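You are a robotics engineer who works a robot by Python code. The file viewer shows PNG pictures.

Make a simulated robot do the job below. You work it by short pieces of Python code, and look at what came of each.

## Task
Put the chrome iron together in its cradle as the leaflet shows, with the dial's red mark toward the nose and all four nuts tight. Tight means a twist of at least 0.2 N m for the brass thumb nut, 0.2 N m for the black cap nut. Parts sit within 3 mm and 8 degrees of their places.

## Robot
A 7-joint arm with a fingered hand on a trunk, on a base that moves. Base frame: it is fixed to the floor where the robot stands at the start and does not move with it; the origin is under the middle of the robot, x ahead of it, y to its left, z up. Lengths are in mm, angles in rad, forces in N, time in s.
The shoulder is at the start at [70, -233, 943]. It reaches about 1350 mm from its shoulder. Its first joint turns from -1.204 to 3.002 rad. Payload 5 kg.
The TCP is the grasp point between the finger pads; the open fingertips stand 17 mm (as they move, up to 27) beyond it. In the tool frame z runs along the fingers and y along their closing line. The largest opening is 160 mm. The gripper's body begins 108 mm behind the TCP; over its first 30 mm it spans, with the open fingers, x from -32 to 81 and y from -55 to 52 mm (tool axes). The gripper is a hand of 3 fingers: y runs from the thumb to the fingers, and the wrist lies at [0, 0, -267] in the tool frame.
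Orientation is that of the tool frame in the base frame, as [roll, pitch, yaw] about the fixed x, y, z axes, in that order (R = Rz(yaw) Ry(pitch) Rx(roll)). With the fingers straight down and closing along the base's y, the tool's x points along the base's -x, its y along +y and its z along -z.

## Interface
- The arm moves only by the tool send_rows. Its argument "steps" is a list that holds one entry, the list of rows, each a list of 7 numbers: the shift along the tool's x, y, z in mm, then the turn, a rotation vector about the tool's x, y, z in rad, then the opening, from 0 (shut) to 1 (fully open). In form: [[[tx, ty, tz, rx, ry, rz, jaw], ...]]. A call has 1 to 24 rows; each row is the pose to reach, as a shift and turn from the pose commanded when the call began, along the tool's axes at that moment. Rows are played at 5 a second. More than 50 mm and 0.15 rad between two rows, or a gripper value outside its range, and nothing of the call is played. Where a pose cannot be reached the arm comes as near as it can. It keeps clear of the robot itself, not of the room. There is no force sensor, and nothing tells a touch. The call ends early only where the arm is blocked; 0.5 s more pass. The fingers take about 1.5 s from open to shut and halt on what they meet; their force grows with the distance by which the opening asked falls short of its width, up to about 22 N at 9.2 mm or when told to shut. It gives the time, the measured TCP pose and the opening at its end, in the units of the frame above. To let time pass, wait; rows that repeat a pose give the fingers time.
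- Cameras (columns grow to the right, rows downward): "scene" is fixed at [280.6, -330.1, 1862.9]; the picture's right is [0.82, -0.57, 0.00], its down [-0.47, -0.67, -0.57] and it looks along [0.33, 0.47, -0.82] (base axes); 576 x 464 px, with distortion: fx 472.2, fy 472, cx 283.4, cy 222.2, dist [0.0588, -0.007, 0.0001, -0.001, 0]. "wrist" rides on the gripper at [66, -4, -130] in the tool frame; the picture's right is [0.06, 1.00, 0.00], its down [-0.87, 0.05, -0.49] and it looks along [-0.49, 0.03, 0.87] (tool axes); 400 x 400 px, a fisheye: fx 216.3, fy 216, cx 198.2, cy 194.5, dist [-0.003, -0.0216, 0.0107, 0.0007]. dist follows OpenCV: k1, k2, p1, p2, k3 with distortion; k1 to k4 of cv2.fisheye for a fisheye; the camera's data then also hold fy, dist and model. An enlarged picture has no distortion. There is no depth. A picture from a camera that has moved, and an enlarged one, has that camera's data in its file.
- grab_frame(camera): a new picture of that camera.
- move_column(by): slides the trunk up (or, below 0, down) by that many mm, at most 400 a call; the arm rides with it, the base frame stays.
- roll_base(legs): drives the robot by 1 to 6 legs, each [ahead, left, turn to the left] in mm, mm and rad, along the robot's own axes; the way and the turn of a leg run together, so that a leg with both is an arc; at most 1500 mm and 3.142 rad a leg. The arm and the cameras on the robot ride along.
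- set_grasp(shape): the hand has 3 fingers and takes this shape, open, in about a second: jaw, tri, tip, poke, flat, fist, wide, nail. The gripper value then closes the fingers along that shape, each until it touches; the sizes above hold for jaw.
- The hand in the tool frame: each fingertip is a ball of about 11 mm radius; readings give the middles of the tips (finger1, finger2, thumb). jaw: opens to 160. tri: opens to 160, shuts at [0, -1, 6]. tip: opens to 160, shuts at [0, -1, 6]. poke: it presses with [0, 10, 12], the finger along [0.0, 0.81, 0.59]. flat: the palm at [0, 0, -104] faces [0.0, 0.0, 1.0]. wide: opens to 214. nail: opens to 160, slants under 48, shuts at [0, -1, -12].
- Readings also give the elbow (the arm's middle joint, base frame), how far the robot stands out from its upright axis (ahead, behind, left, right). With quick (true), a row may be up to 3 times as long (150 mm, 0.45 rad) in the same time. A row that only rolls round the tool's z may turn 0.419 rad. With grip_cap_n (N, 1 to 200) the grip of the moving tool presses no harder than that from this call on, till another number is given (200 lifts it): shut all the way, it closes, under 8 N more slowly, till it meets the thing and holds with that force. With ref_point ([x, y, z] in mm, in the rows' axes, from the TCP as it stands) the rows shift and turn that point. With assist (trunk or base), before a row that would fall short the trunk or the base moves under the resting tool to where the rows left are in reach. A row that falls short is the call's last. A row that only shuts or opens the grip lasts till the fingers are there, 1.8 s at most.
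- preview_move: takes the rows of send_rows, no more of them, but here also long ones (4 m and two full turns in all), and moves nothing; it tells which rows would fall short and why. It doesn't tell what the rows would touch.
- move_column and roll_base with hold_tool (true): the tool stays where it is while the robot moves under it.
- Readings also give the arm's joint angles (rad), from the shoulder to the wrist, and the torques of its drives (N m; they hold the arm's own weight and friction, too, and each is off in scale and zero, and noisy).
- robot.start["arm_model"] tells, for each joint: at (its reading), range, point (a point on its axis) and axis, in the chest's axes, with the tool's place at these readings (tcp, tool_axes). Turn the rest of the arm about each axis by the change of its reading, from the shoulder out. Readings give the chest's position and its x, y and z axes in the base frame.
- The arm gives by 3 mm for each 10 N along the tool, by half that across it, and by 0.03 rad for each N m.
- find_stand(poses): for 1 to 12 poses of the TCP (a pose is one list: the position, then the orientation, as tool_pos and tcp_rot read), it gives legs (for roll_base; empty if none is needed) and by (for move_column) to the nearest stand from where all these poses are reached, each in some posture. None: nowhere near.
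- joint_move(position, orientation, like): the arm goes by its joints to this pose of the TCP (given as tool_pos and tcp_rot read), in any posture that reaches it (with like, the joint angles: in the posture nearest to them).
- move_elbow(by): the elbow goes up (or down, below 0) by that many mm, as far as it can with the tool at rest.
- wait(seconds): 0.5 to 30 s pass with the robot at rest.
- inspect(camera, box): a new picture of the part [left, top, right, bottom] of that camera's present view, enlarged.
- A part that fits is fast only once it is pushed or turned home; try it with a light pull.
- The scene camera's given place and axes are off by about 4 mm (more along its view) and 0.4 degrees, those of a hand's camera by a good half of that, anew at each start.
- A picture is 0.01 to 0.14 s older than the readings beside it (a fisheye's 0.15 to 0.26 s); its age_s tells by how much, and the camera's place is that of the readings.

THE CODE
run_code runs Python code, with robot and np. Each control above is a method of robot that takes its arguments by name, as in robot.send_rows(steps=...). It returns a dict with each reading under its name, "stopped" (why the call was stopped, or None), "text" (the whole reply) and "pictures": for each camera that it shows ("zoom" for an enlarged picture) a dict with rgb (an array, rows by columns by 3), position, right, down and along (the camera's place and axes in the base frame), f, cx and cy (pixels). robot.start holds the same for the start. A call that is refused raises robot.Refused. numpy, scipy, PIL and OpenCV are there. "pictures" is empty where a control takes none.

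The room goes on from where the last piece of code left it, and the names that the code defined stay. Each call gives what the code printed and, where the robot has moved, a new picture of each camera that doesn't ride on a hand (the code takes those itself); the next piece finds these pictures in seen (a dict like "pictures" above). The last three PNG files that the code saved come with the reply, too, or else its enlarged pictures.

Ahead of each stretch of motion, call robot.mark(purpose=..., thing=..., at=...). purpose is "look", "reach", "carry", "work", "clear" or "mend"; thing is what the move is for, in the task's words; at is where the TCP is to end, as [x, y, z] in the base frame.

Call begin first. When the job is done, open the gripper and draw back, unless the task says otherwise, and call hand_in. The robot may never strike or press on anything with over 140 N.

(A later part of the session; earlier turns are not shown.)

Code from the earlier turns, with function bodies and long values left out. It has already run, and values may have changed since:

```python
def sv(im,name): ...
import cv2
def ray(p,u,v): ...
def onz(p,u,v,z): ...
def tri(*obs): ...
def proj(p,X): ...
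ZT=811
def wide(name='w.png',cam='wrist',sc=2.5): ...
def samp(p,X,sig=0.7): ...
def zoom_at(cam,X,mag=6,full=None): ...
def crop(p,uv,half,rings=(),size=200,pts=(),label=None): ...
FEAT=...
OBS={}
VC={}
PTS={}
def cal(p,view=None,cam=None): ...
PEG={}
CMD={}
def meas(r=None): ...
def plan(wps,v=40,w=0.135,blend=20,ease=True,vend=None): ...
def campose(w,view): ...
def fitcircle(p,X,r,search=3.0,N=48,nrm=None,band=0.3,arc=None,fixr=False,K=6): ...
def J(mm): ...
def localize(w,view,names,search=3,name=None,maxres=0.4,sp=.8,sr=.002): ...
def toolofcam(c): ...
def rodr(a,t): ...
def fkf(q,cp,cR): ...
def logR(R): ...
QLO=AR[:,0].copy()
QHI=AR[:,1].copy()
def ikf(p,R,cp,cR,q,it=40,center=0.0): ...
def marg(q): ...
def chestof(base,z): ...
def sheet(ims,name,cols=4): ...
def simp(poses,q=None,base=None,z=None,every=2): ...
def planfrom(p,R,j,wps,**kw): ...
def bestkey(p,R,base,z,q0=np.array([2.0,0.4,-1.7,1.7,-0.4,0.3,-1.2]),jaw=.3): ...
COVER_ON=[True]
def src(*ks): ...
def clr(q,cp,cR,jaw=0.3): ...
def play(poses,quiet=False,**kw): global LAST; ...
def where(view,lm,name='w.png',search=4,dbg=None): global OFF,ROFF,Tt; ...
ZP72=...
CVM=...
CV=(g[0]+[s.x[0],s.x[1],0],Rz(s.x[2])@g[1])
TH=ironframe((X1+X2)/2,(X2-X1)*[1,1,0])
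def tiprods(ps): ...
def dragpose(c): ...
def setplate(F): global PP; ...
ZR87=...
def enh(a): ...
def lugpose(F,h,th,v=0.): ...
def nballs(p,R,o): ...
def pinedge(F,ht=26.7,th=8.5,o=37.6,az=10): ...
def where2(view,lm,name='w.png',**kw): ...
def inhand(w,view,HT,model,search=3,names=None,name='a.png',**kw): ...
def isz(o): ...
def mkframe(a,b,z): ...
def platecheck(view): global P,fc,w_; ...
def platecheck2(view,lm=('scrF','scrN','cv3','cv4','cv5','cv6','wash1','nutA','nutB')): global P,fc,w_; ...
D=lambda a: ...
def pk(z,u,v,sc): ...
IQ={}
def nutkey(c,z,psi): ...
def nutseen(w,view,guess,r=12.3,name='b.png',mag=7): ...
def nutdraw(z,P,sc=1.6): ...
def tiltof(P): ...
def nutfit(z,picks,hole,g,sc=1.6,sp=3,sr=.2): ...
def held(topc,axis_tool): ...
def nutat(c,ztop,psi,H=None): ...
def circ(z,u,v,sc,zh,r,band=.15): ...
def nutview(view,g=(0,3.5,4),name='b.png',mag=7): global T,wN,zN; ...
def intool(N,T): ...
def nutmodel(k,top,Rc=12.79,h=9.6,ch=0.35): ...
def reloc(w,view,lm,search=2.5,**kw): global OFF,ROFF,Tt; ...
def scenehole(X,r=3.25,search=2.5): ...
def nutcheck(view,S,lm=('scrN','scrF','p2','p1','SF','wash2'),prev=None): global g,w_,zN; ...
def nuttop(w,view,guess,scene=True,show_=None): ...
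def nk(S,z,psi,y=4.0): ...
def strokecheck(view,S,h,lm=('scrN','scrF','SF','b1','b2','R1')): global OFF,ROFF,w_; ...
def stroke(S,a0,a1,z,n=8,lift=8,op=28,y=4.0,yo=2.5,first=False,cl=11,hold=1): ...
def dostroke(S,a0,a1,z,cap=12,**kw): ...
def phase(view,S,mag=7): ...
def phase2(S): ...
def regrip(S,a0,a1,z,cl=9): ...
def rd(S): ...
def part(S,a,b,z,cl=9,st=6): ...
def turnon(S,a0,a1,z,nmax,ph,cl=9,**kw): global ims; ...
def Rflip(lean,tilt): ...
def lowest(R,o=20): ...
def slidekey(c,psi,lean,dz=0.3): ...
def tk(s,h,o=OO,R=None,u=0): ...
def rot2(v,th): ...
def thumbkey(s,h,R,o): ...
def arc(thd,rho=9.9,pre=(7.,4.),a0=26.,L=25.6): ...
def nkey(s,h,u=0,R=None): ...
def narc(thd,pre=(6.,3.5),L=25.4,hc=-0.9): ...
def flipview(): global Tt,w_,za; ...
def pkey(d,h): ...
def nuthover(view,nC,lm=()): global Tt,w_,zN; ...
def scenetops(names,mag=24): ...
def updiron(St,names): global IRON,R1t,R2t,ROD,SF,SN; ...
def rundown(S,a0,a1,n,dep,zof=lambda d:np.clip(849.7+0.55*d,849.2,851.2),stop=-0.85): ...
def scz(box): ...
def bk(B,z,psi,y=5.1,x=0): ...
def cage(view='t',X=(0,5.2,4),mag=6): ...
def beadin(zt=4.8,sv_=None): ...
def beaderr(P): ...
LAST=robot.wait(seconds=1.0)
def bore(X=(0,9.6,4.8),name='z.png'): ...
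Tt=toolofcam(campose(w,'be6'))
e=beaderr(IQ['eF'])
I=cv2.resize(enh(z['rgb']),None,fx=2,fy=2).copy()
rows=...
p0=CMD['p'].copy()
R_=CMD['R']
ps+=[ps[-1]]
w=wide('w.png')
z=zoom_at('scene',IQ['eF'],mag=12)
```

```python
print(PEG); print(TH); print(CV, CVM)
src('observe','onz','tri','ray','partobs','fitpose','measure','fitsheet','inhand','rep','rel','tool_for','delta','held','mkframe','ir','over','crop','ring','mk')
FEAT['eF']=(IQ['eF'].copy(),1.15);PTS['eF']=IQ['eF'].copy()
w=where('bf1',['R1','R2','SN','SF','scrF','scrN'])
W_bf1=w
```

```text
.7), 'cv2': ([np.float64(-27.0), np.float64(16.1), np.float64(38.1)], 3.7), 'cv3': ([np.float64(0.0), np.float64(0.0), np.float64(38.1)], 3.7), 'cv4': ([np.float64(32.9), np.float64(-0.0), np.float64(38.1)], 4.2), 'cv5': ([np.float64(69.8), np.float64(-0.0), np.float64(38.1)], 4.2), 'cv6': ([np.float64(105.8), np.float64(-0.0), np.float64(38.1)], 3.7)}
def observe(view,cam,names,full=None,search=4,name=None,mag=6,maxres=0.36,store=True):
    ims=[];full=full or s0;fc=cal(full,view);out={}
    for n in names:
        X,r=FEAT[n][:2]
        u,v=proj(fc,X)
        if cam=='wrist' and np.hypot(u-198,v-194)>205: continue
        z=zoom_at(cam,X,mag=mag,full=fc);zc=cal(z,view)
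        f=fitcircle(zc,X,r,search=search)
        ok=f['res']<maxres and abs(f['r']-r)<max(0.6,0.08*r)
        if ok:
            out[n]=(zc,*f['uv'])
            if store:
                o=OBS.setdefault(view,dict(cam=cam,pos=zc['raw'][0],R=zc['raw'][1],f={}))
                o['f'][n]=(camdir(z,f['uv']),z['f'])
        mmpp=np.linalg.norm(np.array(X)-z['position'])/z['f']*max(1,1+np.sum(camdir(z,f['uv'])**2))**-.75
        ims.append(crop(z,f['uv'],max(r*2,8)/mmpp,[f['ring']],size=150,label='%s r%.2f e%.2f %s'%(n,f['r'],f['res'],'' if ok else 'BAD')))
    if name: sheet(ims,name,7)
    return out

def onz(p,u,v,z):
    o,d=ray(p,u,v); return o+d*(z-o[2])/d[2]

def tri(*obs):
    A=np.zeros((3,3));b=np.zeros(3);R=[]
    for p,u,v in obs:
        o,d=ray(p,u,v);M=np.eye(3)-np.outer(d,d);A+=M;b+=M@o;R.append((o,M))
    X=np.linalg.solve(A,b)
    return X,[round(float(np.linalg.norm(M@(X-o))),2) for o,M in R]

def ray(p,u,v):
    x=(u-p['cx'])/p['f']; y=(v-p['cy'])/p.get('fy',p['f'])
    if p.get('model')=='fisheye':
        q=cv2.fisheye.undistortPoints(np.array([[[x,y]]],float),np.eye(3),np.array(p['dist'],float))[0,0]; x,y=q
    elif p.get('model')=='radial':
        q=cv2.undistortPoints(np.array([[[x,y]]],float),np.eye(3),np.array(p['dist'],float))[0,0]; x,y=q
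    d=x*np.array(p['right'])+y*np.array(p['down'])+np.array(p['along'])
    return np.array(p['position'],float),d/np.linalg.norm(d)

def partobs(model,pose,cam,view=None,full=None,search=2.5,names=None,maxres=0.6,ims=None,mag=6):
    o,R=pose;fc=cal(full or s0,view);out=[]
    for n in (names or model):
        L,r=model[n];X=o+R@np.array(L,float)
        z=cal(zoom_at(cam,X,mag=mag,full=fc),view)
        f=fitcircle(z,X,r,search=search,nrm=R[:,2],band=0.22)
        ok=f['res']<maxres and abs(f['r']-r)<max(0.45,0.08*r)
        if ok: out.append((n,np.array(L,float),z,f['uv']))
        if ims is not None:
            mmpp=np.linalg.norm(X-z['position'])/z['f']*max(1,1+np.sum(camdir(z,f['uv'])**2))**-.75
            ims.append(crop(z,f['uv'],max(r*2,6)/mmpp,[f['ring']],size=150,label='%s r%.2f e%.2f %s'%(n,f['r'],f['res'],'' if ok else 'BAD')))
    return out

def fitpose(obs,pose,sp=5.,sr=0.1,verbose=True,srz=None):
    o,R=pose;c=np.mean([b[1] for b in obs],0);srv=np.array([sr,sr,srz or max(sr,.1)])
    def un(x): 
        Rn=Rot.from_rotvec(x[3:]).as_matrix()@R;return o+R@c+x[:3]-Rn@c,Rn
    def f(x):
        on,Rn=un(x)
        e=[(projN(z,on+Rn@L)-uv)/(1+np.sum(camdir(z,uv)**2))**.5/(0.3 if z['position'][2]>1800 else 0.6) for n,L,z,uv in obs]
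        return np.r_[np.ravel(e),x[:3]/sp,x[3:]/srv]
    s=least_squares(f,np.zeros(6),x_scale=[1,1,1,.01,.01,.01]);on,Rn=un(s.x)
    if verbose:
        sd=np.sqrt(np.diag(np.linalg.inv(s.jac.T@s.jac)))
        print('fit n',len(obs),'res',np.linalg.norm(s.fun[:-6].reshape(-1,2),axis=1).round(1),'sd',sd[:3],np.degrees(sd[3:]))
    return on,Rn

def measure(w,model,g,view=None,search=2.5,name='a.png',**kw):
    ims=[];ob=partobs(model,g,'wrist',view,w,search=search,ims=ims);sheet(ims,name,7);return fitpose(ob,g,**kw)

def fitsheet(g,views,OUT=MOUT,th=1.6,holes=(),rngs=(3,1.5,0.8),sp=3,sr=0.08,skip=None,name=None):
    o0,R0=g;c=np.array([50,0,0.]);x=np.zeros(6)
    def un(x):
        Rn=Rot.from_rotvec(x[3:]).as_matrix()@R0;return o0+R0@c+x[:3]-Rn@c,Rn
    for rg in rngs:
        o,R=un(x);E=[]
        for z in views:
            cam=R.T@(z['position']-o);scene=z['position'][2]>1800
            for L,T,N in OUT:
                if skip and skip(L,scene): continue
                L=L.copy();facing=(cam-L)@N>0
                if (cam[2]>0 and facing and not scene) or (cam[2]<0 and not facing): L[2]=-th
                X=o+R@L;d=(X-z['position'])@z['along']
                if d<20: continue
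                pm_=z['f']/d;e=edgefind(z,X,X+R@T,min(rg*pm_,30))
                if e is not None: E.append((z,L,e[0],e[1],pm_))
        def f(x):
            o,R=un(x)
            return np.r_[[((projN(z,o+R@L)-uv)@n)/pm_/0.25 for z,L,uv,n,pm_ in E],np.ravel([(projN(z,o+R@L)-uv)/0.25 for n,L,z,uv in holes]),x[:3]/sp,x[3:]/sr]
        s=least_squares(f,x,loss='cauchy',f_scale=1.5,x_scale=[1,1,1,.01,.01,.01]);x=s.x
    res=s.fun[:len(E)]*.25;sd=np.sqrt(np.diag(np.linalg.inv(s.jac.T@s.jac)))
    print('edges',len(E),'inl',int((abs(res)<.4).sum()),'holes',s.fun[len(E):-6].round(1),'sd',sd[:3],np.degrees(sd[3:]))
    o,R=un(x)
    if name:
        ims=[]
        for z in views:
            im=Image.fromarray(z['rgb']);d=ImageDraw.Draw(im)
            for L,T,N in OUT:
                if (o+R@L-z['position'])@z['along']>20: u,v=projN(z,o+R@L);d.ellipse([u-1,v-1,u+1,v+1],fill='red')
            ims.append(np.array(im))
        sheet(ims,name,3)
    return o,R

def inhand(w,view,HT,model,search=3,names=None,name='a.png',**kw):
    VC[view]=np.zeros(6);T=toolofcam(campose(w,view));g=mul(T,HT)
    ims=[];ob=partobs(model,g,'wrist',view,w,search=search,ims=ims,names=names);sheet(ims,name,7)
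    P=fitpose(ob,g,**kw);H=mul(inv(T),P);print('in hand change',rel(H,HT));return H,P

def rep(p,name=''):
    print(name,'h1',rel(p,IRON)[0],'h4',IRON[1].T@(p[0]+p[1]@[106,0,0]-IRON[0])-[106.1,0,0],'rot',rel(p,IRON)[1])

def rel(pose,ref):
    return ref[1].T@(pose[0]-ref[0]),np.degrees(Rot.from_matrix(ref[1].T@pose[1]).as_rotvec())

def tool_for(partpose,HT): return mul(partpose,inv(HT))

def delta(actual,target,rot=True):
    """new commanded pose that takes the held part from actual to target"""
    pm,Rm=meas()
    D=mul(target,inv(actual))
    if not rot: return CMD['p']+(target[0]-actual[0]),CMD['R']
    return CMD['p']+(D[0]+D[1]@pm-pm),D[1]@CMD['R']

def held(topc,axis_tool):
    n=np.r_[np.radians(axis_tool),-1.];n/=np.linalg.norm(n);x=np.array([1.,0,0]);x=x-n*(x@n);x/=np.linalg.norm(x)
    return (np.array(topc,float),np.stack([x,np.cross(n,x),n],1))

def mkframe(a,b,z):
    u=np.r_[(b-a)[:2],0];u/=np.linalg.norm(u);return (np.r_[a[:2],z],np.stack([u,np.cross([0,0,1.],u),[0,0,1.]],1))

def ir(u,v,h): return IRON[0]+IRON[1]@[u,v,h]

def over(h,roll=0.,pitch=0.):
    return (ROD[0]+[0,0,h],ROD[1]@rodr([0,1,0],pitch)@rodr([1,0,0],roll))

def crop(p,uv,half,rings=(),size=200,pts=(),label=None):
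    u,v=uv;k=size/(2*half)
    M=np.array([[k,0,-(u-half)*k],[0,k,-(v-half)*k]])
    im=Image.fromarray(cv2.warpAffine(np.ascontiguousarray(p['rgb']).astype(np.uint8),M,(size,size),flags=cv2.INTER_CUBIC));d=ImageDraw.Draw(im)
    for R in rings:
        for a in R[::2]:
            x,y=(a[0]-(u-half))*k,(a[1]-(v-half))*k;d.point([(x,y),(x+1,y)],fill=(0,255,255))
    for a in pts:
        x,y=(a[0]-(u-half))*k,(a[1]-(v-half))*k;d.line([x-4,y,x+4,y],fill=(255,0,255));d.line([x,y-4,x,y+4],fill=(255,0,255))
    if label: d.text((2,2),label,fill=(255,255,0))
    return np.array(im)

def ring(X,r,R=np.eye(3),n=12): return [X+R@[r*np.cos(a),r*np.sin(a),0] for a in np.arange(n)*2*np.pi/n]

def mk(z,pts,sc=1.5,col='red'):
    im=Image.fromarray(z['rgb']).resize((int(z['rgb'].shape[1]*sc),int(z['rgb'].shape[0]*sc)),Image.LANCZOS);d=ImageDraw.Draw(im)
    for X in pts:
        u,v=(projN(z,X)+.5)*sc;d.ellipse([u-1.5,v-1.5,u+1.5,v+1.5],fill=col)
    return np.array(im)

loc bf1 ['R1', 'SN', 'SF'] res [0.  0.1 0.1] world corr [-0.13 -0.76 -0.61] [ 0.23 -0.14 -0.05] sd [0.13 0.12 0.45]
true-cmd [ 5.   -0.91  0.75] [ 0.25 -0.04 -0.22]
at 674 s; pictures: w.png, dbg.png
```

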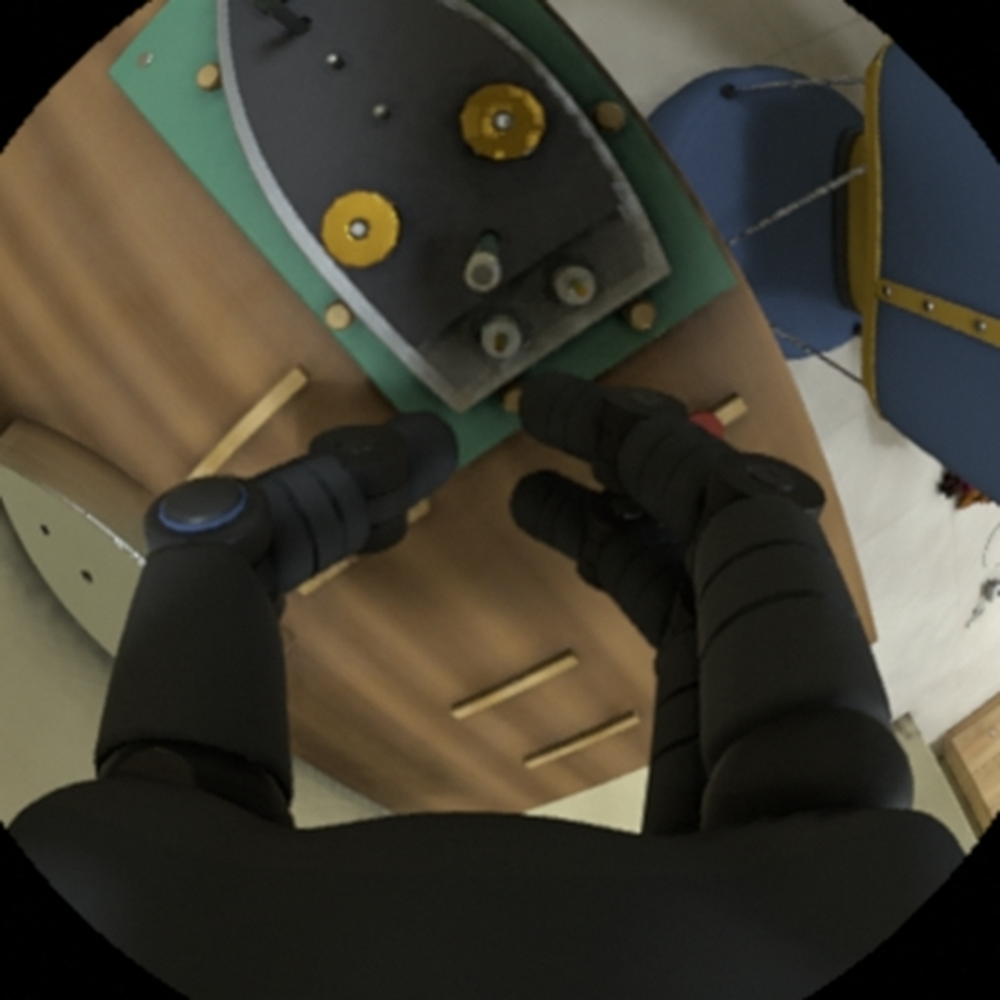

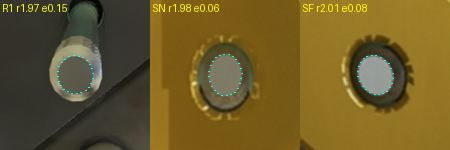

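```python
print({k:np.round(v,1) for k,v in PEG.items()} if isinstance(PEG,dict) else np.round(PEG,1)); print(TH)
def ortho(z,X,half=12,n=300,R=np.eye(3),grid=0):
    g=(np.arange(n)+.5)/n*2*half-half;U,V=np.meshgrid(g,-g);P=np.array(X,float)+U[...,None]*R[:,0]+V[...,None]*R[:,1]
    I=np.clip(samp(z,P),0,255).astype(np.uint8).copy()
    if grid:
        for a in np.arange(-int(half/grid)*grid,half+1e-6,grid):
            for b in np.arange(-int(half/grid)*grid,half+1e-6,grid): cv2.circle(I,(int((a+half)/(2*half)*n),int((half-b)/(2*half)*n)),1 if (a or b) else 2,(255,0,0),-1)
    return I
fc=cal(W_bf1,'bf1');ims=[]
PP=list(PEG.values()) if isinstance(PEG,dict) else list(PEG)
for P in PP:
    X=np.r_[P[:2],818.5];u,v=proj(fc,X)
    z=cal(zoom_at('wrist',X,mag=6,full=fc),'bf1') if np.hypot(u-198,v-194)<205 and 0<v<400 else cal(zoom_at('scene',X,mag=20))
    ims.append(enh(ortho(z,X,12,400,grid=2)))
for P in PP:
    X=np.r_[P[:2],818.5];z=cal(zoom_at('scene',X,mag=20));ims.append(enh(ortho(z,X,12,400,grid=2)))
sheet(ims,'a.png',4)
ims=[];PIN={}
for n in ('eN','eF','p1','p2'):
    X=IQ[n];z=cal(zoom_at('wrist',X,mag=7,full=fc),'bf1');f=fitcircle(z,X,1.15,search=2.5,band=.15);PIN[n]=(z,*f['uv']);print(n,onz(z,*f['uv'],X[2])-X,f['r'],f['res']);ims.append(crop(z,f['uv'],30,[f['ring']],size=240,label=n))
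for n in ('eN','p1','p2'):
    X=IQ[n];z=cal(zoom_at('scene',X,mag=24));f=fitcircle(z,X,1.15,search=1.2,band=.15);print(n,onz(z,*f['uv'],X[2])-X,f['r'],f['res'],tri(PIN[n],(z,*f['uv'])));ims.append(crop(z,f['uv'],50,[f['ring']],size=240,label=n))
sheet(ims,'b.png',7)
```

```text
{'HF': array([552.6, 254.5, 819.7]), 'HN': array([493.8, 252.1, 819.5]), 'SF': array([587.5, 186.4, 821.6]), 'SN': array([463.3, 181.4, 821. ]), 'NF': array([568. ,  71.2, 821.4]), 'NN': array([492.2,  68.7, 819.8])}
(array([570.86, -31.34, 811.4 ]), array([[ 0.33,  0.95,  0.  ],
       [-0.95,  0.33,  0.  ],
       [-0.  , -0.  ,  1.  ]]))
eN [-1.29  1.72  0.  ] 1.2389158312237507 0.50827276412924
eF [ 0.26 -0.15  0.  ] 1.3254013439926062 0.31185930352964697
p1 [-2.36 -1.17  0.  ] 0.9417433234649798 0.2248922926531153
p2 [-2.34 -1.04  0.  ] 1.1106959610107439 0.23000403756171145
eN [ 0.04 -0.18  0.  ] 1.2856315264046672 0.37769041272005016 (array([510.7 , 230.81, 845.12]), [1.11, 1.11])
p1 [-2.07 -1.75  0.  ] 1.0390596658685702 0.5155143291288183 (array([529.3 , 143.79, 841.01]), [0.21, 0.21])
p2 [-0.42 -0.82  0.  ] 1.199698071160813 0.5501360894365742 (array([530.96, 118.36, 842.33]), [0.9, 0.9])
at 674 s; pictures: a.png, b.png
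```

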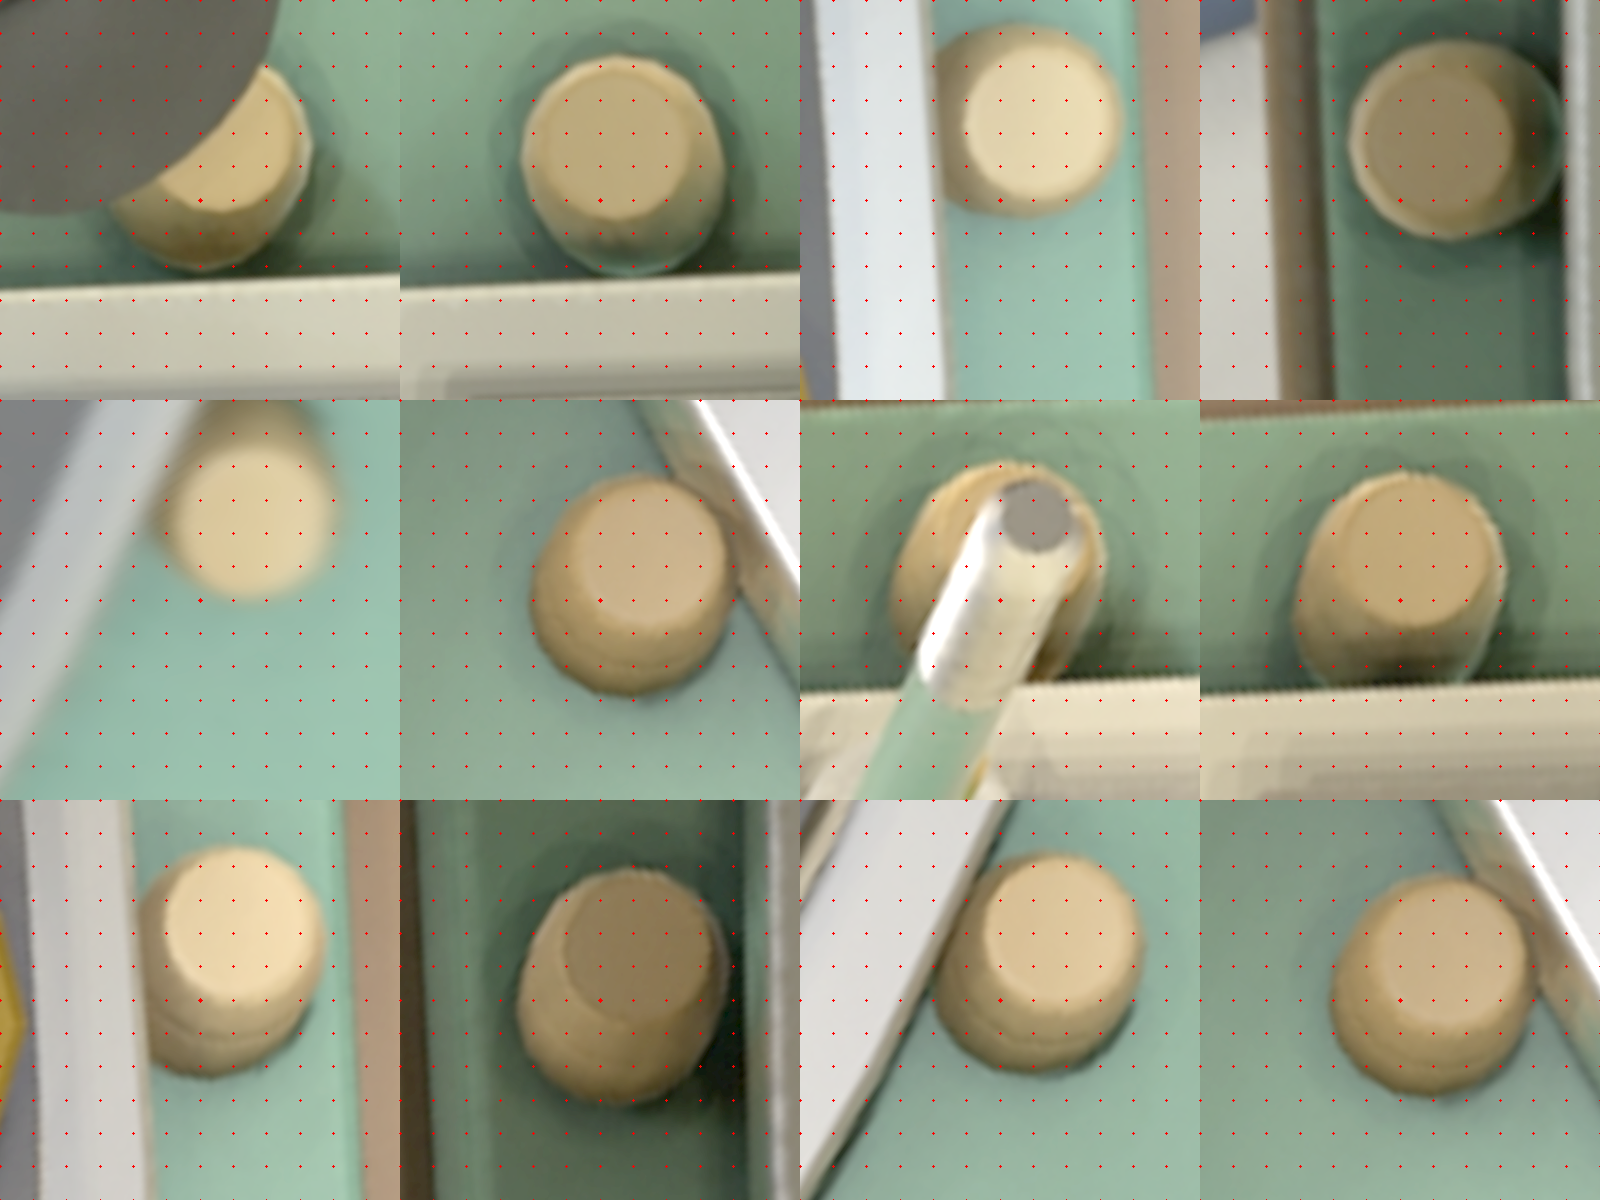

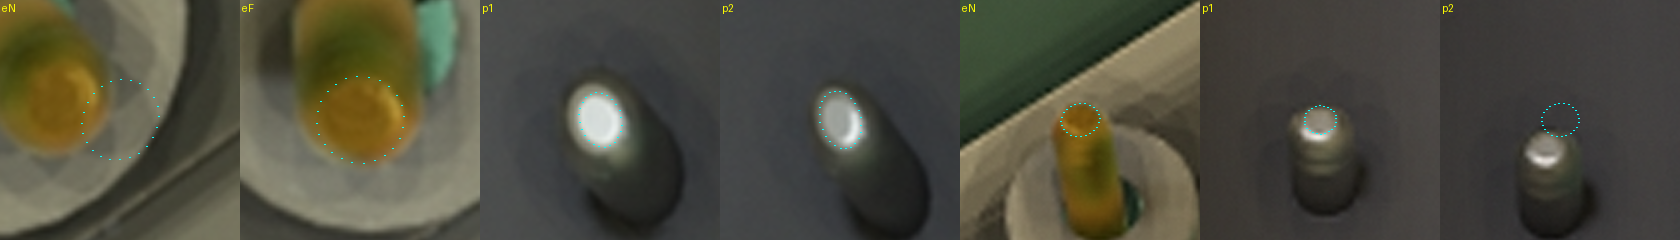

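```python
IQ['p1']=np.array([529.3,143.85,841.3]);IQ['p2']=np.array([530.3,118.0,841.3]);IQ['eF']=IQ['eF']+[0.2,-0.15,0];IQ['eN']=IQ['eN']+[0.1,-0.15,0]
for n in('p1','p2','eN','eF'): FEAT[n]=(IQ[n].copy(),1.15);PTS[n]=IQ[n].copy()
zt=cal(zoom_at('scene',TH[0]+[0,0,5],mag=18));zb=cal(zoom_at('scene',[763,-218,808],mag=18))
sheet([cv2.resize(m['rgb'],None,fx=1.6,fy=1.6,interpolation=cv2.INTER_CUBIC) for m in (zt,zb)],'a.png')
print(type(ZP72),type(ZR87), list(ZP72)[:20] if isinstance(ZP72,dict) else len(ZP72), list(ZR87)[:20] if isinstance(ZR87,dict) else len(ZR87))
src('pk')
```

```text
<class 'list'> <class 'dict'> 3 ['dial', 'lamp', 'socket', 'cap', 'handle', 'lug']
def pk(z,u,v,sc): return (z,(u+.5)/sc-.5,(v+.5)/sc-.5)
at 674 s; pictures: a.png
```

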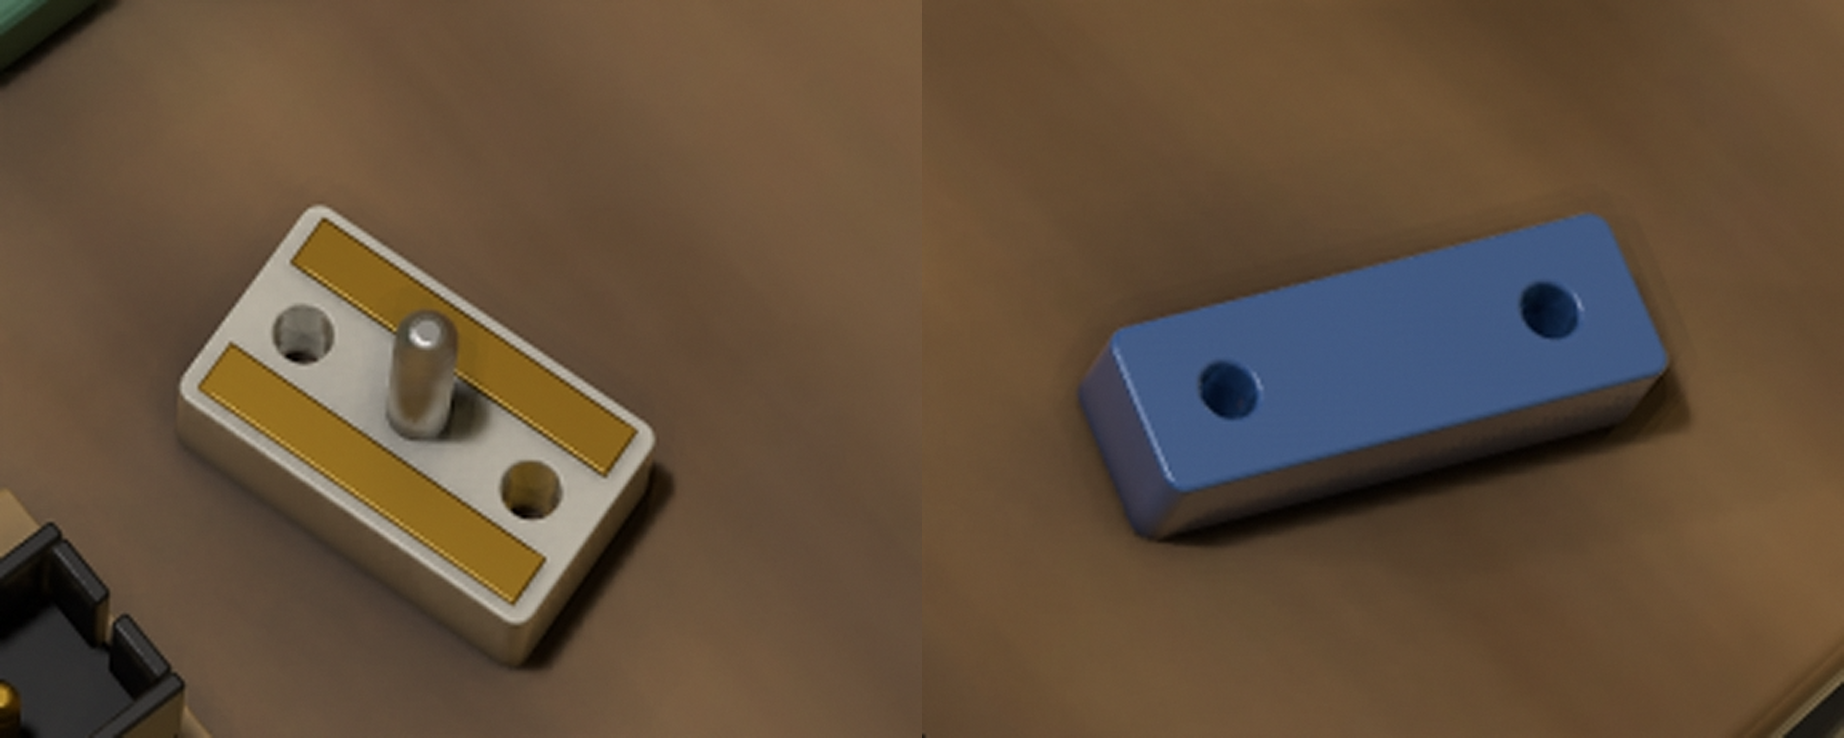

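```python
def hgt(z,bot,top,zb_=ZT):
    B=onz(*pk(z,*bot,1.6),zb_);o,d=ray(*pk(z,*top,1.6));s=((B[:2]-o[:2])@d[:2])/(d[:2]@d[:2]);T=o+s*d;return T[2]-zb_,T[:2]-B[:2]
o2=922
print('blue h',hgt(zb,(1152-o2,541),(1180-o2,494)),hgt(zb,(1079-o2,398),(1112-o2,343)),hgt(zb,(1618-o2,424),(1662-o2,375)))
print('th h',hgt(zt,(513,668),(516,626)),hgt(zt,(178,428),(181,388)))
for h in (12,14):
    H=[onz(*pk(zb,u-o2,v,1.6),ZT+h) for u,v in((1230,390),(1551,310))];Cn=[onz(*pk(zb,u-o2,v,1.6),ZT+h) for u,v in((1108,331),(1176,496),(1673,371),(1602,208))]
    print(h,H,np.linalg.norm(H[0]-H[1]),[np.linalg.norm(Cn[i]-Cn[i-1]).round(1) for i in range(4)])
for u,v in((303,334),(531,490)):
    X=onz(*pk(zt,u,v,1.6),811.6);f=fitcircle(zt,X,2.9,search=1,band=.2);print(onz(zt,*f['uv'],811.6),f['r'],f['res'])
for u,v in((1230,390),(1551,310)):
    X=onz(*pk(zb,u-o2,v,1.6),813.6);f=fitcircle(zb,X,2.9,search=1,band=.2);print(onz(zb,*f['uv'],813.6),f['r'],f['res'])
print(hgt(zt,(417,412),(425,329),811.6))
```

```text
blue h (np.float64(12.096845891485145), array([-0.1,  0.4])) (np.float64(14.119312430477976), array([-0.09,  0.33])) (np.float64(13.808978105994129), array([ 0.06, -0.31]))
th h (np.float64(10.744226708946144), array([-0.25,  0.26])) (np.float64(10.04773651024152), array([-0.05,  0.05]))
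12 [array([ 753.97, -211.34,  811.62]), array([ 783.8 , -222.84,  811.62])] 31.96971263271721 [np.float64(49.4), np.float64(15.9), np.float64(49.3), np.float64(15.9)]
14 [array([ 753.06, -211.57,  813.62]), array([ 782.84, -223.04,  813.62])] 31.90852723974596 [np.float64(49.3), np.float64(15.9), np.float64(49.2), np.float64(15.9)]
[566.58 -19.35 811.6 ] 2.921592753089333 0.15865878612233494
[575.04 -43.88 811.6 ] 2.8989731685964304 0.16241972282717054
[ 752.89 -211.46  813.6 ] 2.676371317319601 0.2896225308964437
[ 782.68 -222.96  813.6 ] 2.6691559509534506 0.26080209715855984
(np.float64(20.317355197123675), array([-0.23,  0.22]))
at 674 s; pictures: none, as the robot has not moved
```

```python
BL=mkframe(np.array([752.89,-211.46,0]),np.array([782.68,-222.96,0]),813.6);BL=(BL[0]+BL[1]@[15.96,0,0],BL[1])
BLM={'a':([-15.96,0,0],2.67),'b':([15.96,0,0],2.67)}
azb=np.degrees(np.arctan2(BL[1][1,0],BL[1][0,0]));print(BL[0],azb)
OFF=np.array([5.5,-0.7,0.9]);ROFF=np.eye(3)
kb=bk(BL[0],850,azb-90,y=2.0)
p0=CMD['p']
ps=plan([(p0+[8,0,45],None,J(25)),(np.r_[572,170,948],D(-125),J(40)),(np.r_[580,-60,940],D(-120),J(60)),(np.r_[650,-205,915],D(-114),J(68)),(kb[0]+[-12,0,30],kb[1],J(68)),kb+(J(68),25)],v=46)
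print(len(ps),tiprods(ps));simp(ps,every=2);
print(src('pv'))
```

```text
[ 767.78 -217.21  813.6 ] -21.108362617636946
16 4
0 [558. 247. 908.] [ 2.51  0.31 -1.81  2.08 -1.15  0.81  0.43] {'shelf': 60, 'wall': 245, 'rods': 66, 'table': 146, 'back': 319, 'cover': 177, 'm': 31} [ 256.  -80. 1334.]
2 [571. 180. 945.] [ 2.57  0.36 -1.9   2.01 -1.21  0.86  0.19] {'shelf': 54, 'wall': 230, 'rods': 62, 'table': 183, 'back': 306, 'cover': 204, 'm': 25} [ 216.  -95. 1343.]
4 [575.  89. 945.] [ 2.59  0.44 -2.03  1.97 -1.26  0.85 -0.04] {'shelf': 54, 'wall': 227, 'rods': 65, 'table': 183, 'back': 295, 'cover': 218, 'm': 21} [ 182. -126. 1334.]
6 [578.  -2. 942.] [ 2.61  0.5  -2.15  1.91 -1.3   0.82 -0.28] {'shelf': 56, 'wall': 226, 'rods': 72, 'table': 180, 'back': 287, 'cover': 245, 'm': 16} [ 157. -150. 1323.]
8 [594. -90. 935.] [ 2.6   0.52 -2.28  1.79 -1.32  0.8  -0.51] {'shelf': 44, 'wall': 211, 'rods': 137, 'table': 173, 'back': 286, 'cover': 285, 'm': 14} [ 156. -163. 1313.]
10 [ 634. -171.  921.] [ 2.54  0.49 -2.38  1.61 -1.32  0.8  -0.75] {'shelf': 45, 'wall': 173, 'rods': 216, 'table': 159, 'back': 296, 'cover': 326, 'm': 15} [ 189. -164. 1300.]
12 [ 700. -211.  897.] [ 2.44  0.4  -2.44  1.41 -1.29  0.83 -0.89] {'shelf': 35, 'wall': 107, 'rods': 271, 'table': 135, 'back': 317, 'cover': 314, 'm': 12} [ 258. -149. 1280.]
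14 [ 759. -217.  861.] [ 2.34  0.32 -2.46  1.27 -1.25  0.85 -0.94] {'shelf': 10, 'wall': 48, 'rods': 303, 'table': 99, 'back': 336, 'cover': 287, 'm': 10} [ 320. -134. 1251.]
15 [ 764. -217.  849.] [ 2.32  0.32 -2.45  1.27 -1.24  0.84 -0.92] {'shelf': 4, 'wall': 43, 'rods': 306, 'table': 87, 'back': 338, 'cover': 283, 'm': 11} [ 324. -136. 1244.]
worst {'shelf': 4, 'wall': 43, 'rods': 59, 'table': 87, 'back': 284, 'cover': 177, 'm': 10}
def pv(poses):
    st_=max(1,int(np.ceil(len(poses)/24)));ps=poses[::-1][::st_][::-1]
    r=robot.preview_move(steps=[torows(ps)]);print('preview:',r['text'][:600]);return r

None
at 674 s; pictures: none, as the robot has not moved
```

```python
def Rl(psi,lam,mu=0.):
    """tool down with camera side at psi; the wrist leans away from the camera side by lam, and toward the fingers' side by mu"""
    return D(psi)@rodr([0,1,0],np.radians(lam))@rodr([1,0,0],np.radians(mu))
print(-Rl(-90,30)[:,2],-Rl(-90,0,20)[:,2])
KS={'bp':((767.8,-217.2,817),D(-111),.45),'bq':((527,230,853),D(-87.6),.35),'tp':((571,-31,806),D(-251),.2),'tq':((530,131,839),D(-268),.2),'th':((530,131,940),D(-268),.2),
    'dial':((583,-136,820),D(-90),.3),'hand':((665,-170,840),D(-70),.3),'cap':((503,-160,820),D(-90),.3),'capq':((528,201,935),D(-90),.3),'wash':((766,-132,803),D(-90),.2)}
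q00=np.array(LAST['joint angles'])
import itertools,time
t0=time.time();res=[]
def bestq(p,R,base,z,jaw,starts):
    best=(-99,None)
    for q0 in starts:
        s,q=bestkey(p,R,base,z,q0,jaw)
        if s>best[0]: best=(s,q)
    return best
for base in [(78,437,-.497),(80,300,-.497),(80,200,-.497),(80,100,-.497),(80,300,-.25),(80,200,-.25),(80,100,-.25),(80,100,0),(80,200,0),(80,0,0)]:
    row=[]
    for n,(p,R,j) in KS.items():
        q0=q00.copy();q0[6]=2.0 if n[0]=='t' else -0.5
        row.append(int(bestq(p,R,base,898,j,[q0])[0]))
    print(base,dict(zip(KS,row)))
print(time.time()-t0)
```

```text
[-0.    0.5   0.87] [-0.34 -0.    0.94]
(78, 437, -0.497) {'bp': 8, 'bq': 39, 'tp': 36, 'tq': 24, 'th': 37, 'dial': 29, 'hand': -2, 'cap': 23, 'capq': 42, 'wash': -48}
(80, 300, -0.497) {'bp': 13, 'bq': 40, 'tp': 45, 'tq': 9, 'th': 17, 'dial': 38, 'hand': 12, 'cap': 34, 'capq': 46, 'wash': -49}
(80, 200, -0.497) {'bp': 18, 'bq': 33, 'tp': 44, 'tq': -4, 'th': 6, 'dial': 45, 'hand': 20, 'cap': 34, 'capq': 41, 'wash': -49}
(80, 100, -0.497) {'bp': 23, 'bq': 17, 'tp': 33, 'tq': -19, 'th': -3, 'dial': 48, 'hand': 26, 'cap': 30, 'capq': 25, 'wash': -31}
(80, 300, -0.25) {'bp': 15, 'bq': 33, 'tp': 33, 'tq': -2, 'th': 9, 'dial': 24, 'hand': 11, 'cap': 16, 'capq': 40, 'wash': -46}
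(80, 200, -0.25) {'bp': 21, 'bq': 40, 'tp': 31, 'tq': -21, 'th': -10, 'dial': 34, 'hand': 21, 'cap': 22, 'capq': 46, 'wash': -46}
(80, 100, -0.25) {'bp': 28, 'bq': 33, 'tp': 24, 'tq': -99, 'th': -21, 'dial': 35, 'hand': 26, 'cap': 18, 'capq': 41, 'wash': -39}
(80, 100, 0) {'bp': 24, 'bq': 40, 'tp': 13, 'tq': -99, 'th': -99, 'dial': 22, 'hand': 26, 'cap': 6, 'capq': 45, 'wash': -40}
(80, 200, 0) {'bp': 16, 'bq': 30, 'tp': 19, 'tq': -99, 'th': -21, 'dial': 15, 'hand': 14, 'cap': 7, 'capq': 37, 'wash': -46}
(80, 0, 0) {'bp': 33, 'bq': 35, 'tp': 0, 'tq': -99, 'th': -99, 'dial': 24, 'hand': 26, 'cap': 8, 'capq': 42, 'wash': -28}
2.1826934814453125
at 674 s; pictures: none, as the robot has not moved
```

```python
KS2=dict(KS);KS2.pop('wash')
t0=time.time()
for base in [(80,200,-.497),(80,100,-.497),(80,100,-.25),(80,100,0),(80,0,-.25),(80,0,0),(80,-100,0),(80,0,.25),(20,0,0),(20,100,0)]:
  for zc in (820,898,980):
    row=[]
    for n,(p,R,j) in KS2.items():
        st=[]
        for q7 in ((2.0,-2.0) if n[0]=='t' else (-0.5,)): q0=q00.copy();q0[6]=q7;st.append(q0)
        row.append(int(bestq(p,R,base,zc,j,st)[0]))
    print(base,zc,dict(zip(KS2,row)))
print(time.time()-t0)
```

```text
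(80, 200, -0.497) 820 {'bp': 9, 'bq': 36, 'tp': 45, 'tq': 10, 'th': 14, 'dial': 41, 'hand': 18, 'cap': 37, 'capq': 36}
(80, 200, -0.497) 898 {'bp': 18, 'bq': 33, 'tp': 44, 'tq': 12, 'th': 9, 'dial': 45, 'hand': 20, 'cap': 34, 'capq': 41}
(80, 200, -0.497) 980 {'bp': 24, 'bq': 28, 'tp': 39, 'tq': 18, 'th': 12, 'dial': 45, 'hand': 21, 'cap': 28, 'capq': 37}
(80, 100, -0.497) 820 {'bp': 18, 'bq': 21, 'tp': 39, 'tq': 16, 'th': 12, 'dial': 47, 'hand': 26, 'cap': 38, 'capq': 27}
(80, 100, -0.497) 898 {'bp': 23, 'bq': 17, 'tp': 33, 'tq': 24, 'th': 15, 'dial': 48, 'hand': 26, 'cap': 30, 'capq': 25}
(80, 100, -0.497) 980 {'bp': 31, 'bq': 11, 'tp': 29, 'tq': 20, 'th': 24, 'dial': 43, 'hand': 26, 'cap': 25, 'capq': 21}
(80, 100, -0.25) 820 {'bp': 19, 'bq': 36, 'tp': 29, 'tq': 24, 'th': 13, 'dial': 38, 'hand': 26, 'cap': 27, 'capq': 36}
(80, 100, -0.25) 898 {'bp': 28, 'bq': 33, 'tp': 24, 'tq': 24, 'th': 20, 'dial': 35, 'hand': 26, 'cap': 18, 'capq': 41}
(80, 100, -0.25) 980 {'bp': 37, 'bq': 29, 'tp': 20, 'tq': 24, 'th': 30, 'dial': 29, 'hand': 26, 'cap': 12, 'capq': 38}
(80, 100, 0) 820 {'bp': 21, 'bq': 40, 'tp': 20, 'tq': 24, 'th': 15, 'dial': 24, 'hand': 21, 'cap': 16, 'capq': 35}
(80, 100, 0) 898 {'bp': 24, 'bq': 40, 'tp': 13, 'tq': 24, 'th': 26, 'dial': 22, 'hand': 26, 'cap': 6, 'capq': 45}
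(80, 100, 0) 980 {'bp': 28, 'bq': 37, 'tp': 8, 'tq': 24, 'th': 32, 'dial': 17, 'hand': 26, 'cap': 0, 'capq': 40}
(80, 0, -0.25) 820 {'bp': 29, 'bq': 20, 'tp': 18, 'tq': 24, 'th': 22, 'dial': 45, 'hand': 26, 'cap': 28, 'capq': 26}
(80, 0, -0.25) 898 {'bp': 35, 'bq': 16, 'tp': 12, 'tq': 24, 'th': 28, 'dial': 37, 'hand': 26, 'cap': 20, 'capq': 25}
(80, 0, -0.25) 980 {'bp': 43, 'bq': 12, 'tp': 7, 'tq': 24, 'th': 33, 'dial': 32, 'hand': 26, 'cap': 14, 'capq': 21}
(80, 0, 0) 820 {'bp': 29, 'bq': 37, 'tp': 6, 'tq': 24, 'th': 26, 'dial': 33, 'hand': 26, 'cap': 17, 'capq': 36}
(80, 0, 0) 898 {'bp': 33, 'bq': 35, 'tp': 1, 'tq': 24, 'th': 35, 'dial': 24, 'hand': 26, 'cap': 8, 'capq': 42}
(80, 0, 0) 980 {'bp': 36, 'bq': 32, 'tp': 2, 'tq': 24, 'th': 43, 'dial': 19, 'hand': 26, 'cap': 1, 'capq': 40}
(80, -100, 0) 820 {'bp': 37, 'bq': 19, 'tp': 10, 'tq': 24, 'th': 28, 'dial': 39, 'hand': 26, 'cap': 23, 'capq': 25}
(80, -100, 0) 898 {'bp': 40, 'bq': 18, 'tp': 16, 'tq': 24, 'th': 36, 'dial': 31, 'hand': 26, 'cap': 14, 'capq': 24}
(80, -100, 0) 980 {'bp': 42, 'bq': 15, 'tp': 17, 'tq': 24, 'th': 35, 'dial': 26, 'hand': 26, 'cap': 8, 'capq': 23}
(80, 0, 0.25) 820 {'bp': 12, 'bq': 40, 'tp': -1, 'tq': 24, 'th': 28, 'dial': 19, 'hand': 14, 'cap': 6, 'capq': 34}
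(80, 0, 0.25) 898 {'bp': 16, 'bq': 40, 'tp': 3, 'tq': 24, 'th': 40, 'dial': 12, 'hand': 19, 'cap': -3, 'capq': 45}
(80, 0, 0.25) 980 {'bp': 20, 'bq': 40, 'tp': 6, 'tq': 24, 'th': 33, 'dial': 6, 'hand': 23, 'cap': -11, 'capq': 43}
(20, 0, 0) 820 {'bp': 25, 'bq': 35, 'tp': 17, 'tq': 24, 'th': 20, 'dial': 35, 'hand': 26, 'cap': 28, 'capq': 37}
(20, 0, 0) 898 {'bp': 32, 'bq': 34, 'tp': 13, 'tq': 24, 'th': 26, 'dial': 37, 'hand': 26, 'cap': 20, 'capq': 40}
(20, 0, 0) 980 {'bp': 35, 'bq': 32, 'tp': 8, 'tq': 24, 'th': 36, 'dial': 32, 'hand': 26, 'cap': 13, 'capq': 39}
(20, 100, 0) 820 {'bp': 18, 'bq': 40, 'tp': 32, 'tq': 23, 'th': 9, 'dial': 25, 'hand': 22, 'cap': 20, 'capq': 35}
(20, 100, 0) 898 {'bp': 25, 'bq': 40, 'tp': 24, 'tq': 24, 'th': 20, 'dial': 30, 'hand': 24, 'cap': 18, 'capq': 46}
(20, 100, 0) 980 {'bp': 29, 'bq': 40, 'tp': 21, 'tq': 24, 'th': 27, 'dial': 30, 'hand': 24, 'cap': 12, 'capq': 50}
7.826267957687378
at 674 s; pictures: none, as the robot has not moved
```

```python
t0=time.time();out=[]
starts=[np.array(a) for a in ([1.5,0.8,-1.5,1.5,-0.4,0.3,-0.5],[0.6,0.9,-0.6,1.3,0.5,-0.8,-1.0],[2.0,0.4,-1.7,1.7,-0.4,0.3,-1.2],[0.3,0.3,0.3,1.4,0,1.0,0.5],[0.5,0.5,0,1.2,-0.5,-1.0,1.5])]
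COVER_ON[0]=False
for lam in (30,38):
  for base in [(80,437,-.497),(80,300,-.25),(80,437,0),(80,600,-.5),(80,300,0),(80,100,0),(80,200,0.3),(80,0,0.3),(20,437,0),(20,300,0.3)]:
    for zc in (700,800,900,1000,1100):
        s,q=bestq((775,235,818),Rl(-90,lam),base,zc,.8,starts)
        if q is not None: out.append((s,lam,base,zc,q,clr(q,*chestof(base,zc),.8),int(100*marg(q).min())))
COVER_ON[0]=True
out.sort(key=lambda a:-a[0])
for o in out[:25]: print(o)
print(time.time()-t0)
```

```text
(3, 38, (80, 600, -0.5), 700, array([ 2.65, -0.24, -2.42,  1.42, -1.42,  0.77, -1.01]), {'shelf': 3, 'wall': 0, 'rods': 167, 'table': 37, 'back': 336}, 1)
(0, 38, (80, 300, 0), 700, array([ 2.74, -0.3 , -2.6 ,  1.52, -1.51,  1.07, -0.79]), {'shelf': 0, 'wall': 0, 'rods': 167, 'table': 37, 'back': 440}, -4)
(np.float64(-3.4917378134046846), 38, (80, 600, -0.5), 800, array([ 2.72, -0.37, -2.62,  1.61, -0.93,  0.83, -0.63]), {'shelf': 1, 'wall': 0, 'rods': 167, 'table': 37, 'back': 332}, -11)
(-8, 30, (80, 300, -0.25), 700, array([ 2.77, -0.41, -2.47,  1.38, -1.37,  1.18, -0.79]), {'shelf': -8, 'wall': 1, 'rods': 165, 'table': 43, 'back': 388}, -14)
(-8, 30, (80, 600, -0.5), 700, array([ 2.78, -0.32, -2.66,  1.48, -0.93,  1.03, -0.78]), {'shelf': -8, 'wall': 1, 'rods': 165, 'table': 43, 'back': 321}, -9)
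(-8, 38, (20, 437, 0), 700, array([ 2.66, -0.12, -2.68,  1.51, -1.51,  0.88, -0.87]), {'shelf': -8, 'wall': 0, 'rods': 167, 'table': 37, 'back': 394}, -11)
(-10, 38, (80, 437, 0), 700, array([ 2.79, -0.13, -2.7 ,  1.69, -1.36,  0.94, -0.73]), {'shelf': -10, 'wall': 0, 'rods': 167, 'table': 37, 'back': 434}, -13)
(np.float64(-12.952369998745084), 38, (80, 300, -0.25), 700, array([ 2.72, -0.47, -2.45,  1.31, -1.61,  1.07, -0.97]), {'shelf': 12, 'wall': 0, 'rods': 162, 'table': 37, 'back': 396}, -20)
(-13, 38, (80, 600, -0.5), 900, array([ 2.61, -0.37, -2.6 ,  1.68, -0.91,  0.7 , -0.5 ]), {'shelf': -13, 'wall': 0, 'rods': 167, 'table': 37, 'back': 347}, -11)
(np.float64(-13.381923788952427), 38, (80, 437, -0.497), 700, array([ 2.77, -0.47, -2.41,  1.35, -1.38,  1.01, -0.93]), {'shelf': 18, 'wall': 0, 'rods': 167, 'table': 37, 'back': 342}, -21)
(-15, 30, (80, 437, -0.497), 700, array([ 2.74, -0.39, -2.36,  1.35, -1.34,  1.04, -0.9 ]), {'shelf': -15, 'wall': 1, 'rods': 165, 'table': 43, 'back': 341}, -12)
(-15, 30, (80, 300, 0), 700, array([ 2.81, -0.26, -2.66,  1.58, -1.22,  1.17, -0.6 ]), {'shelf': -15, 'wall': 1, 'rods': 165, 'table': 43, 'back': 430}, -9)
(-19, 38, (80, 437, -0.497), 800, array([ 2.64, -0.42, -2.3 ,  1.47, -1.35,  0.84, -0.72]), {'shelf': -19, 'wall': 0, 'rods': 167, 'table': 37, 'back': 354}, -15)
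(-19, 38, (80, 300, -0.25), 800, array([ 2.66, -0.44, -2.39,  1.49, -1.37,  0.99, -0.61]), {'shelf': -19, 'wall': 0, 'rods': 167, 'table': 37, 'back': 402}, -17)
(-21, 30, (80, 100, 0), 800, array([ 2.64, -0.48, -2.5 ,  1.36, -1.33,  1.23, -0.48]), {'shelf': -21, 'wall': 1, 'rods': 165, 'table': 43, 'back': 449}, -21)
(-21, 38, (80, 600, -0.5), 1000, array([ 2.47, -0.38, -2.59,  1.71, -0.91,  0.57, -0.4 ]), {'shelf': -21, 'wall': 0, 'rods': 167, 'table': 37, 'back': 363}, -12)
(-22, 38, (80, 600, -0.5), 1100, array([ 2.31, -0.39, -2.61,  1.7 , -0.93,  0.45, -0.33]), {'shelf': -22, 'wall': 0, 'rods': 167, 'table': 37, 'back': 380}, -13)
(-26, 30, (80, 200, 0.3), 700, array([ 2.75, -0.11, -2.68,  1.6 , -1.49,  1.13, -0.62]), {'shelf': -26, 'wall': 1, 'rods': 142, 'table': 43, 'back': 498}, -11)
(-26, 38, (80, 100, 0), 900, array([ 2.5 , -0.55, -2.5 ,  1.38, -1.37,  1.11, -0.4 ]), {'shelf': -26, 'wall': 0, 'rods': 167, 'table': 37, 'back': 462}, -29)
(-28, 38, (80, 300, 0), 800, array([ 2.71, -0.3 , -2.61,  1.68, -1.2 ,  1.02, -0.43]), {'shelf': -28, 'wall': 0, 'rods': 167, 'table': 37, 'back': 444}, -4)
(-29, 30, (20, 437, 0), 700, array([ 2.7 , -0.07, -2.7 ,  1.53, -1.37,  0.97, -0.81]), {'shelf': -29, 'wall': 1, 'rods': 165, 'table': 43, 'back': 389}, -13)
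(-31, 30, (80, 437, 0), 700, array([ 2.82, -0.07, -2.71,  1.7 , -1.24,  1.  , -0.67]), {'shelf': -31, 'wall': 1, 'rods': 165, 'table': 43, 'back': 430}, -14)
(-33, 38, (80, 200, 0.3), 800, array([ 2.67, -0.19, -2.72,  1.72, -1.3 ,  1.06, -0.36]), {'shelf': -33, 'wall': 0, 'rods': 167, 'table': 37, 'back': 504}, -14)
(-35, 30, (20, 300, 0.3), 700, array([ 2.69,  0.06, -2.7 ,  1.57, -1.58,  0.95, -0.74]), {'shelf': -35, 'wall': 1, 'rods': 164, 'table': 43, 'back': 455}, -13)
(-36, 30, (80, 600, -0.5), 800, array([ 2.7 , -0.29, -2.61,  1.6 , -0.87,  0.88, -0.62]), {'shelf': -36, 'wall': 1, 'rods': 165, 'table': 43, 'back': 331}, -4)
7.682290554046631
at 674 s; pictures: none, as the robot has not moved
```

```python
t0=time.time();rng=np.random.default_rng(0)
COVER_ON[0]=False
def search(p,R,jaw,N=500,bx=(40,120),by=(-250,650),bh=(-1.2,1.0),bz=(620,1200)):
    out=[]
    for i in range(N):
        base=(rng.uniform(*bx),rng.uniform(*by),rng.uniform(*bh));zc=rng.uniform(*bz);cp,cR=chestof(base,zc)
        q0=QLO+(QHI-QLO)*rng.uniform(.1,.9,7)
        q,e=ikf(np.array(p,float),R,cp,cR,q0,it=40,center=0.3)
        if e>1 or marg(q).min()<-0.3: continue
        c=clr(q,cp,cR,jaw);s=min(100*marg(q).min()+8,c['shelf'],c['table']+15,c['back']-20,c['rods'])
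        out.append((round(float(s)),np.round(base,2),round(zc),q,c,int(100*marg(q).min()),fkf(q,cp,cR)[2][3].round()))
    out.sort(key=lambda a:-a[0]);return out
SR={}
for psi,lam in ((-90,32),(90,32)):
    o=search((775,240,818),Rl(psi,lam),.8,N=2500);SR[psi]=o;print(psi,lam,len(o),time.time()-t0)
    for a in o[:8]: print(a)
COVER_ON[0]=True
```

```text
-90 32 376 32.237431049346924
(4, array([52.28, 16.35,  0.96]), 647, array([ 2.73, -0.29,  2.61,  1.67, -0.7 ,  1.5 , -0.2 ]), {'shelf': 14, 'wall': 0, 'rods': 137, 'table': 42, 'back': 509}, -4, array([ 307.,  224., 1133.]))
(0, array([ 76.83, 576.57,  -0.35]), 632, array([ 2.71, -0.15, -2.53,  1.37, -1.49,  0.91, -1.13]), {'shelf': 0, 'wall': 0, 'rods': 167, 'table': 42, 'back': 360}, -2, array([ 340.,  348., 1122.]))
(-2, array([ 51.07, 407.09,   0.76]), 655, array([ 2.79, -0.35,  2.16,  1.99, -0.16,  1.14, -0.31]), {'shelf': -2, 'wall': 0, 'rods': 167, 'table': 42, 'back': 481}, -9, array([ 295.,  546., 1154.]))
(-8, array([  60.76, -206.03,    0.94]), 650, array([ 2.38, -0.42,  2.48,  1.19, -0.83,  1.89, -0.33]), {'shelf': 32, 'wall': 0, 'rods': 41, 'table': 42, 'back': 525}, -16, array([ 345.,  141., 1011.]))
(-10, array([ 83.59, 299.29,   0.9 ]), 670, array([ 2.76, -0.43,  2.1 ,  2.06, -0.04,  1.2 , -0.12]), {'shelf': -10, 'wall': 0, 'rods': 167, 'table': 42, 'back': 485}, -16, array([ 281.,  502., 1150.]))
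(-10, array([109.63, 569.9 ,  -0.57]), 679, array([ 2.72, -0.26, -2.34,  1.41, -1.38,  0.89, -1.01]), {'shelf': -10, 'wall': 0, 'rods': 167, 'table': 42, 'back': 344}, 0, array([ 337.,  351., 1158.]))
(-10, array([ 55.63, 456.28,   0.88]), 698, array([ 2.66, -0.29,  1.84,  2.1 ,  0.02,  0.99, -0.32]), {'shelf': -10, 'wall': 0, 'rods': 167, 'table': 42, 'back': 500}, -3, array([ 347.,  643., 1181.]))
(-11, array([ 62.74, 588.58,  -0.69]), 664, array([ 2.69, -0.45, -2.44,  1.15, -1.36,  1.02, -1.17]), {'shelf': 20, 'wall': 0, 'rods': 167, 'table': 42, 'back': 285}, -19, array([ 324.,  418., 1097.]))
90 32 904 64.77794170379639
(15, array([119.26, 409.02,  -0.97]), 647, array([ 2.5 , -0.19, -2.08,  1.26,  0.46,  1.35, -2.66]), {'shelf': 21, 'wall': 4, 'rods': 80, 'table': 42, 'back': 276}, 7, array([ 271.,   19., 1076.]))
(12, array([116.59, 604.63,  -0.62]), 650, array([ 2.53,  0.18, -2.53,  1.35,  0.56,  1.42, -2.74]), {'shelf': 22, 'wall': 4, 'rods': 72, 'table': 42, 'back': 324}, 3, array([ 269.,  108., 1088.]))
(10, array([113.67, 536.78,  -1.06]), 643, array([ 2.36, -0.24, -2.12,  1.01,  0.78,  1.55, -2.47]), {'shelf': 32, 'wall': 4, 'rods': 33, 'table': 42, 'back': 263}, 2, array([ 279.,  101., 1011.]))
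(8, array([ 84.02, 350.57,  -0.93]), 687, array([ 2.49, -0.26, -2.09,  1.26,  0.41,  1.27, -2.68]), {'shelf': 12, 'wall': 4, 'rods': 97, 'table': 42, 'back': 258}, 0, array([ 277.,  -11., 1104.]))
(6, array([ 77.72, 118.55,  -0.69]), 639, array([ 2.54, -0.24, -1.9 ,  1.28,  0.01,  1.17, -2.68]), {'shelf': 6, 'wall': 4, 'rods': 126, 'table': 42, 'back': 309}, 1, array([ 333., -174., 1074.]))
(5, array([ 42.5 , 372.77,  -0.82]), 653, array([ 2.42, -0.18, -2.01,  1.16, -0.09,  1.36, -3.03]), {'shelf': 6, 'wall': 4, 'rods': 80, 'table': 42, 'back': 243}, -3, array([ 269.,  -17., 1056.]))
(5, array([ 73.69, 642.16,  -1.04]), 666, array([ 2.19, -0.26, -2.13,  0.75,  0.68,  1.74, -2.6 ]), {'shelf': 32, 'wall': 4, 'rods': 5, 'table': 42, 'back': 231}, 0, array([284., 170., 962.]))
(4, array([101.65, 537.79,  -0.68]), 707, array([ 2.51,  0.08, -2.45,  1.42,  0.41,  1.29, -2.86]), {'shelf': 4, 'wall': 4, 'rods': 101, 'table': 42, 'back': 306}, 11, array([ 272.,   72., 1143.]))
at 674 s; pictures: none, as the robot has not moved
```

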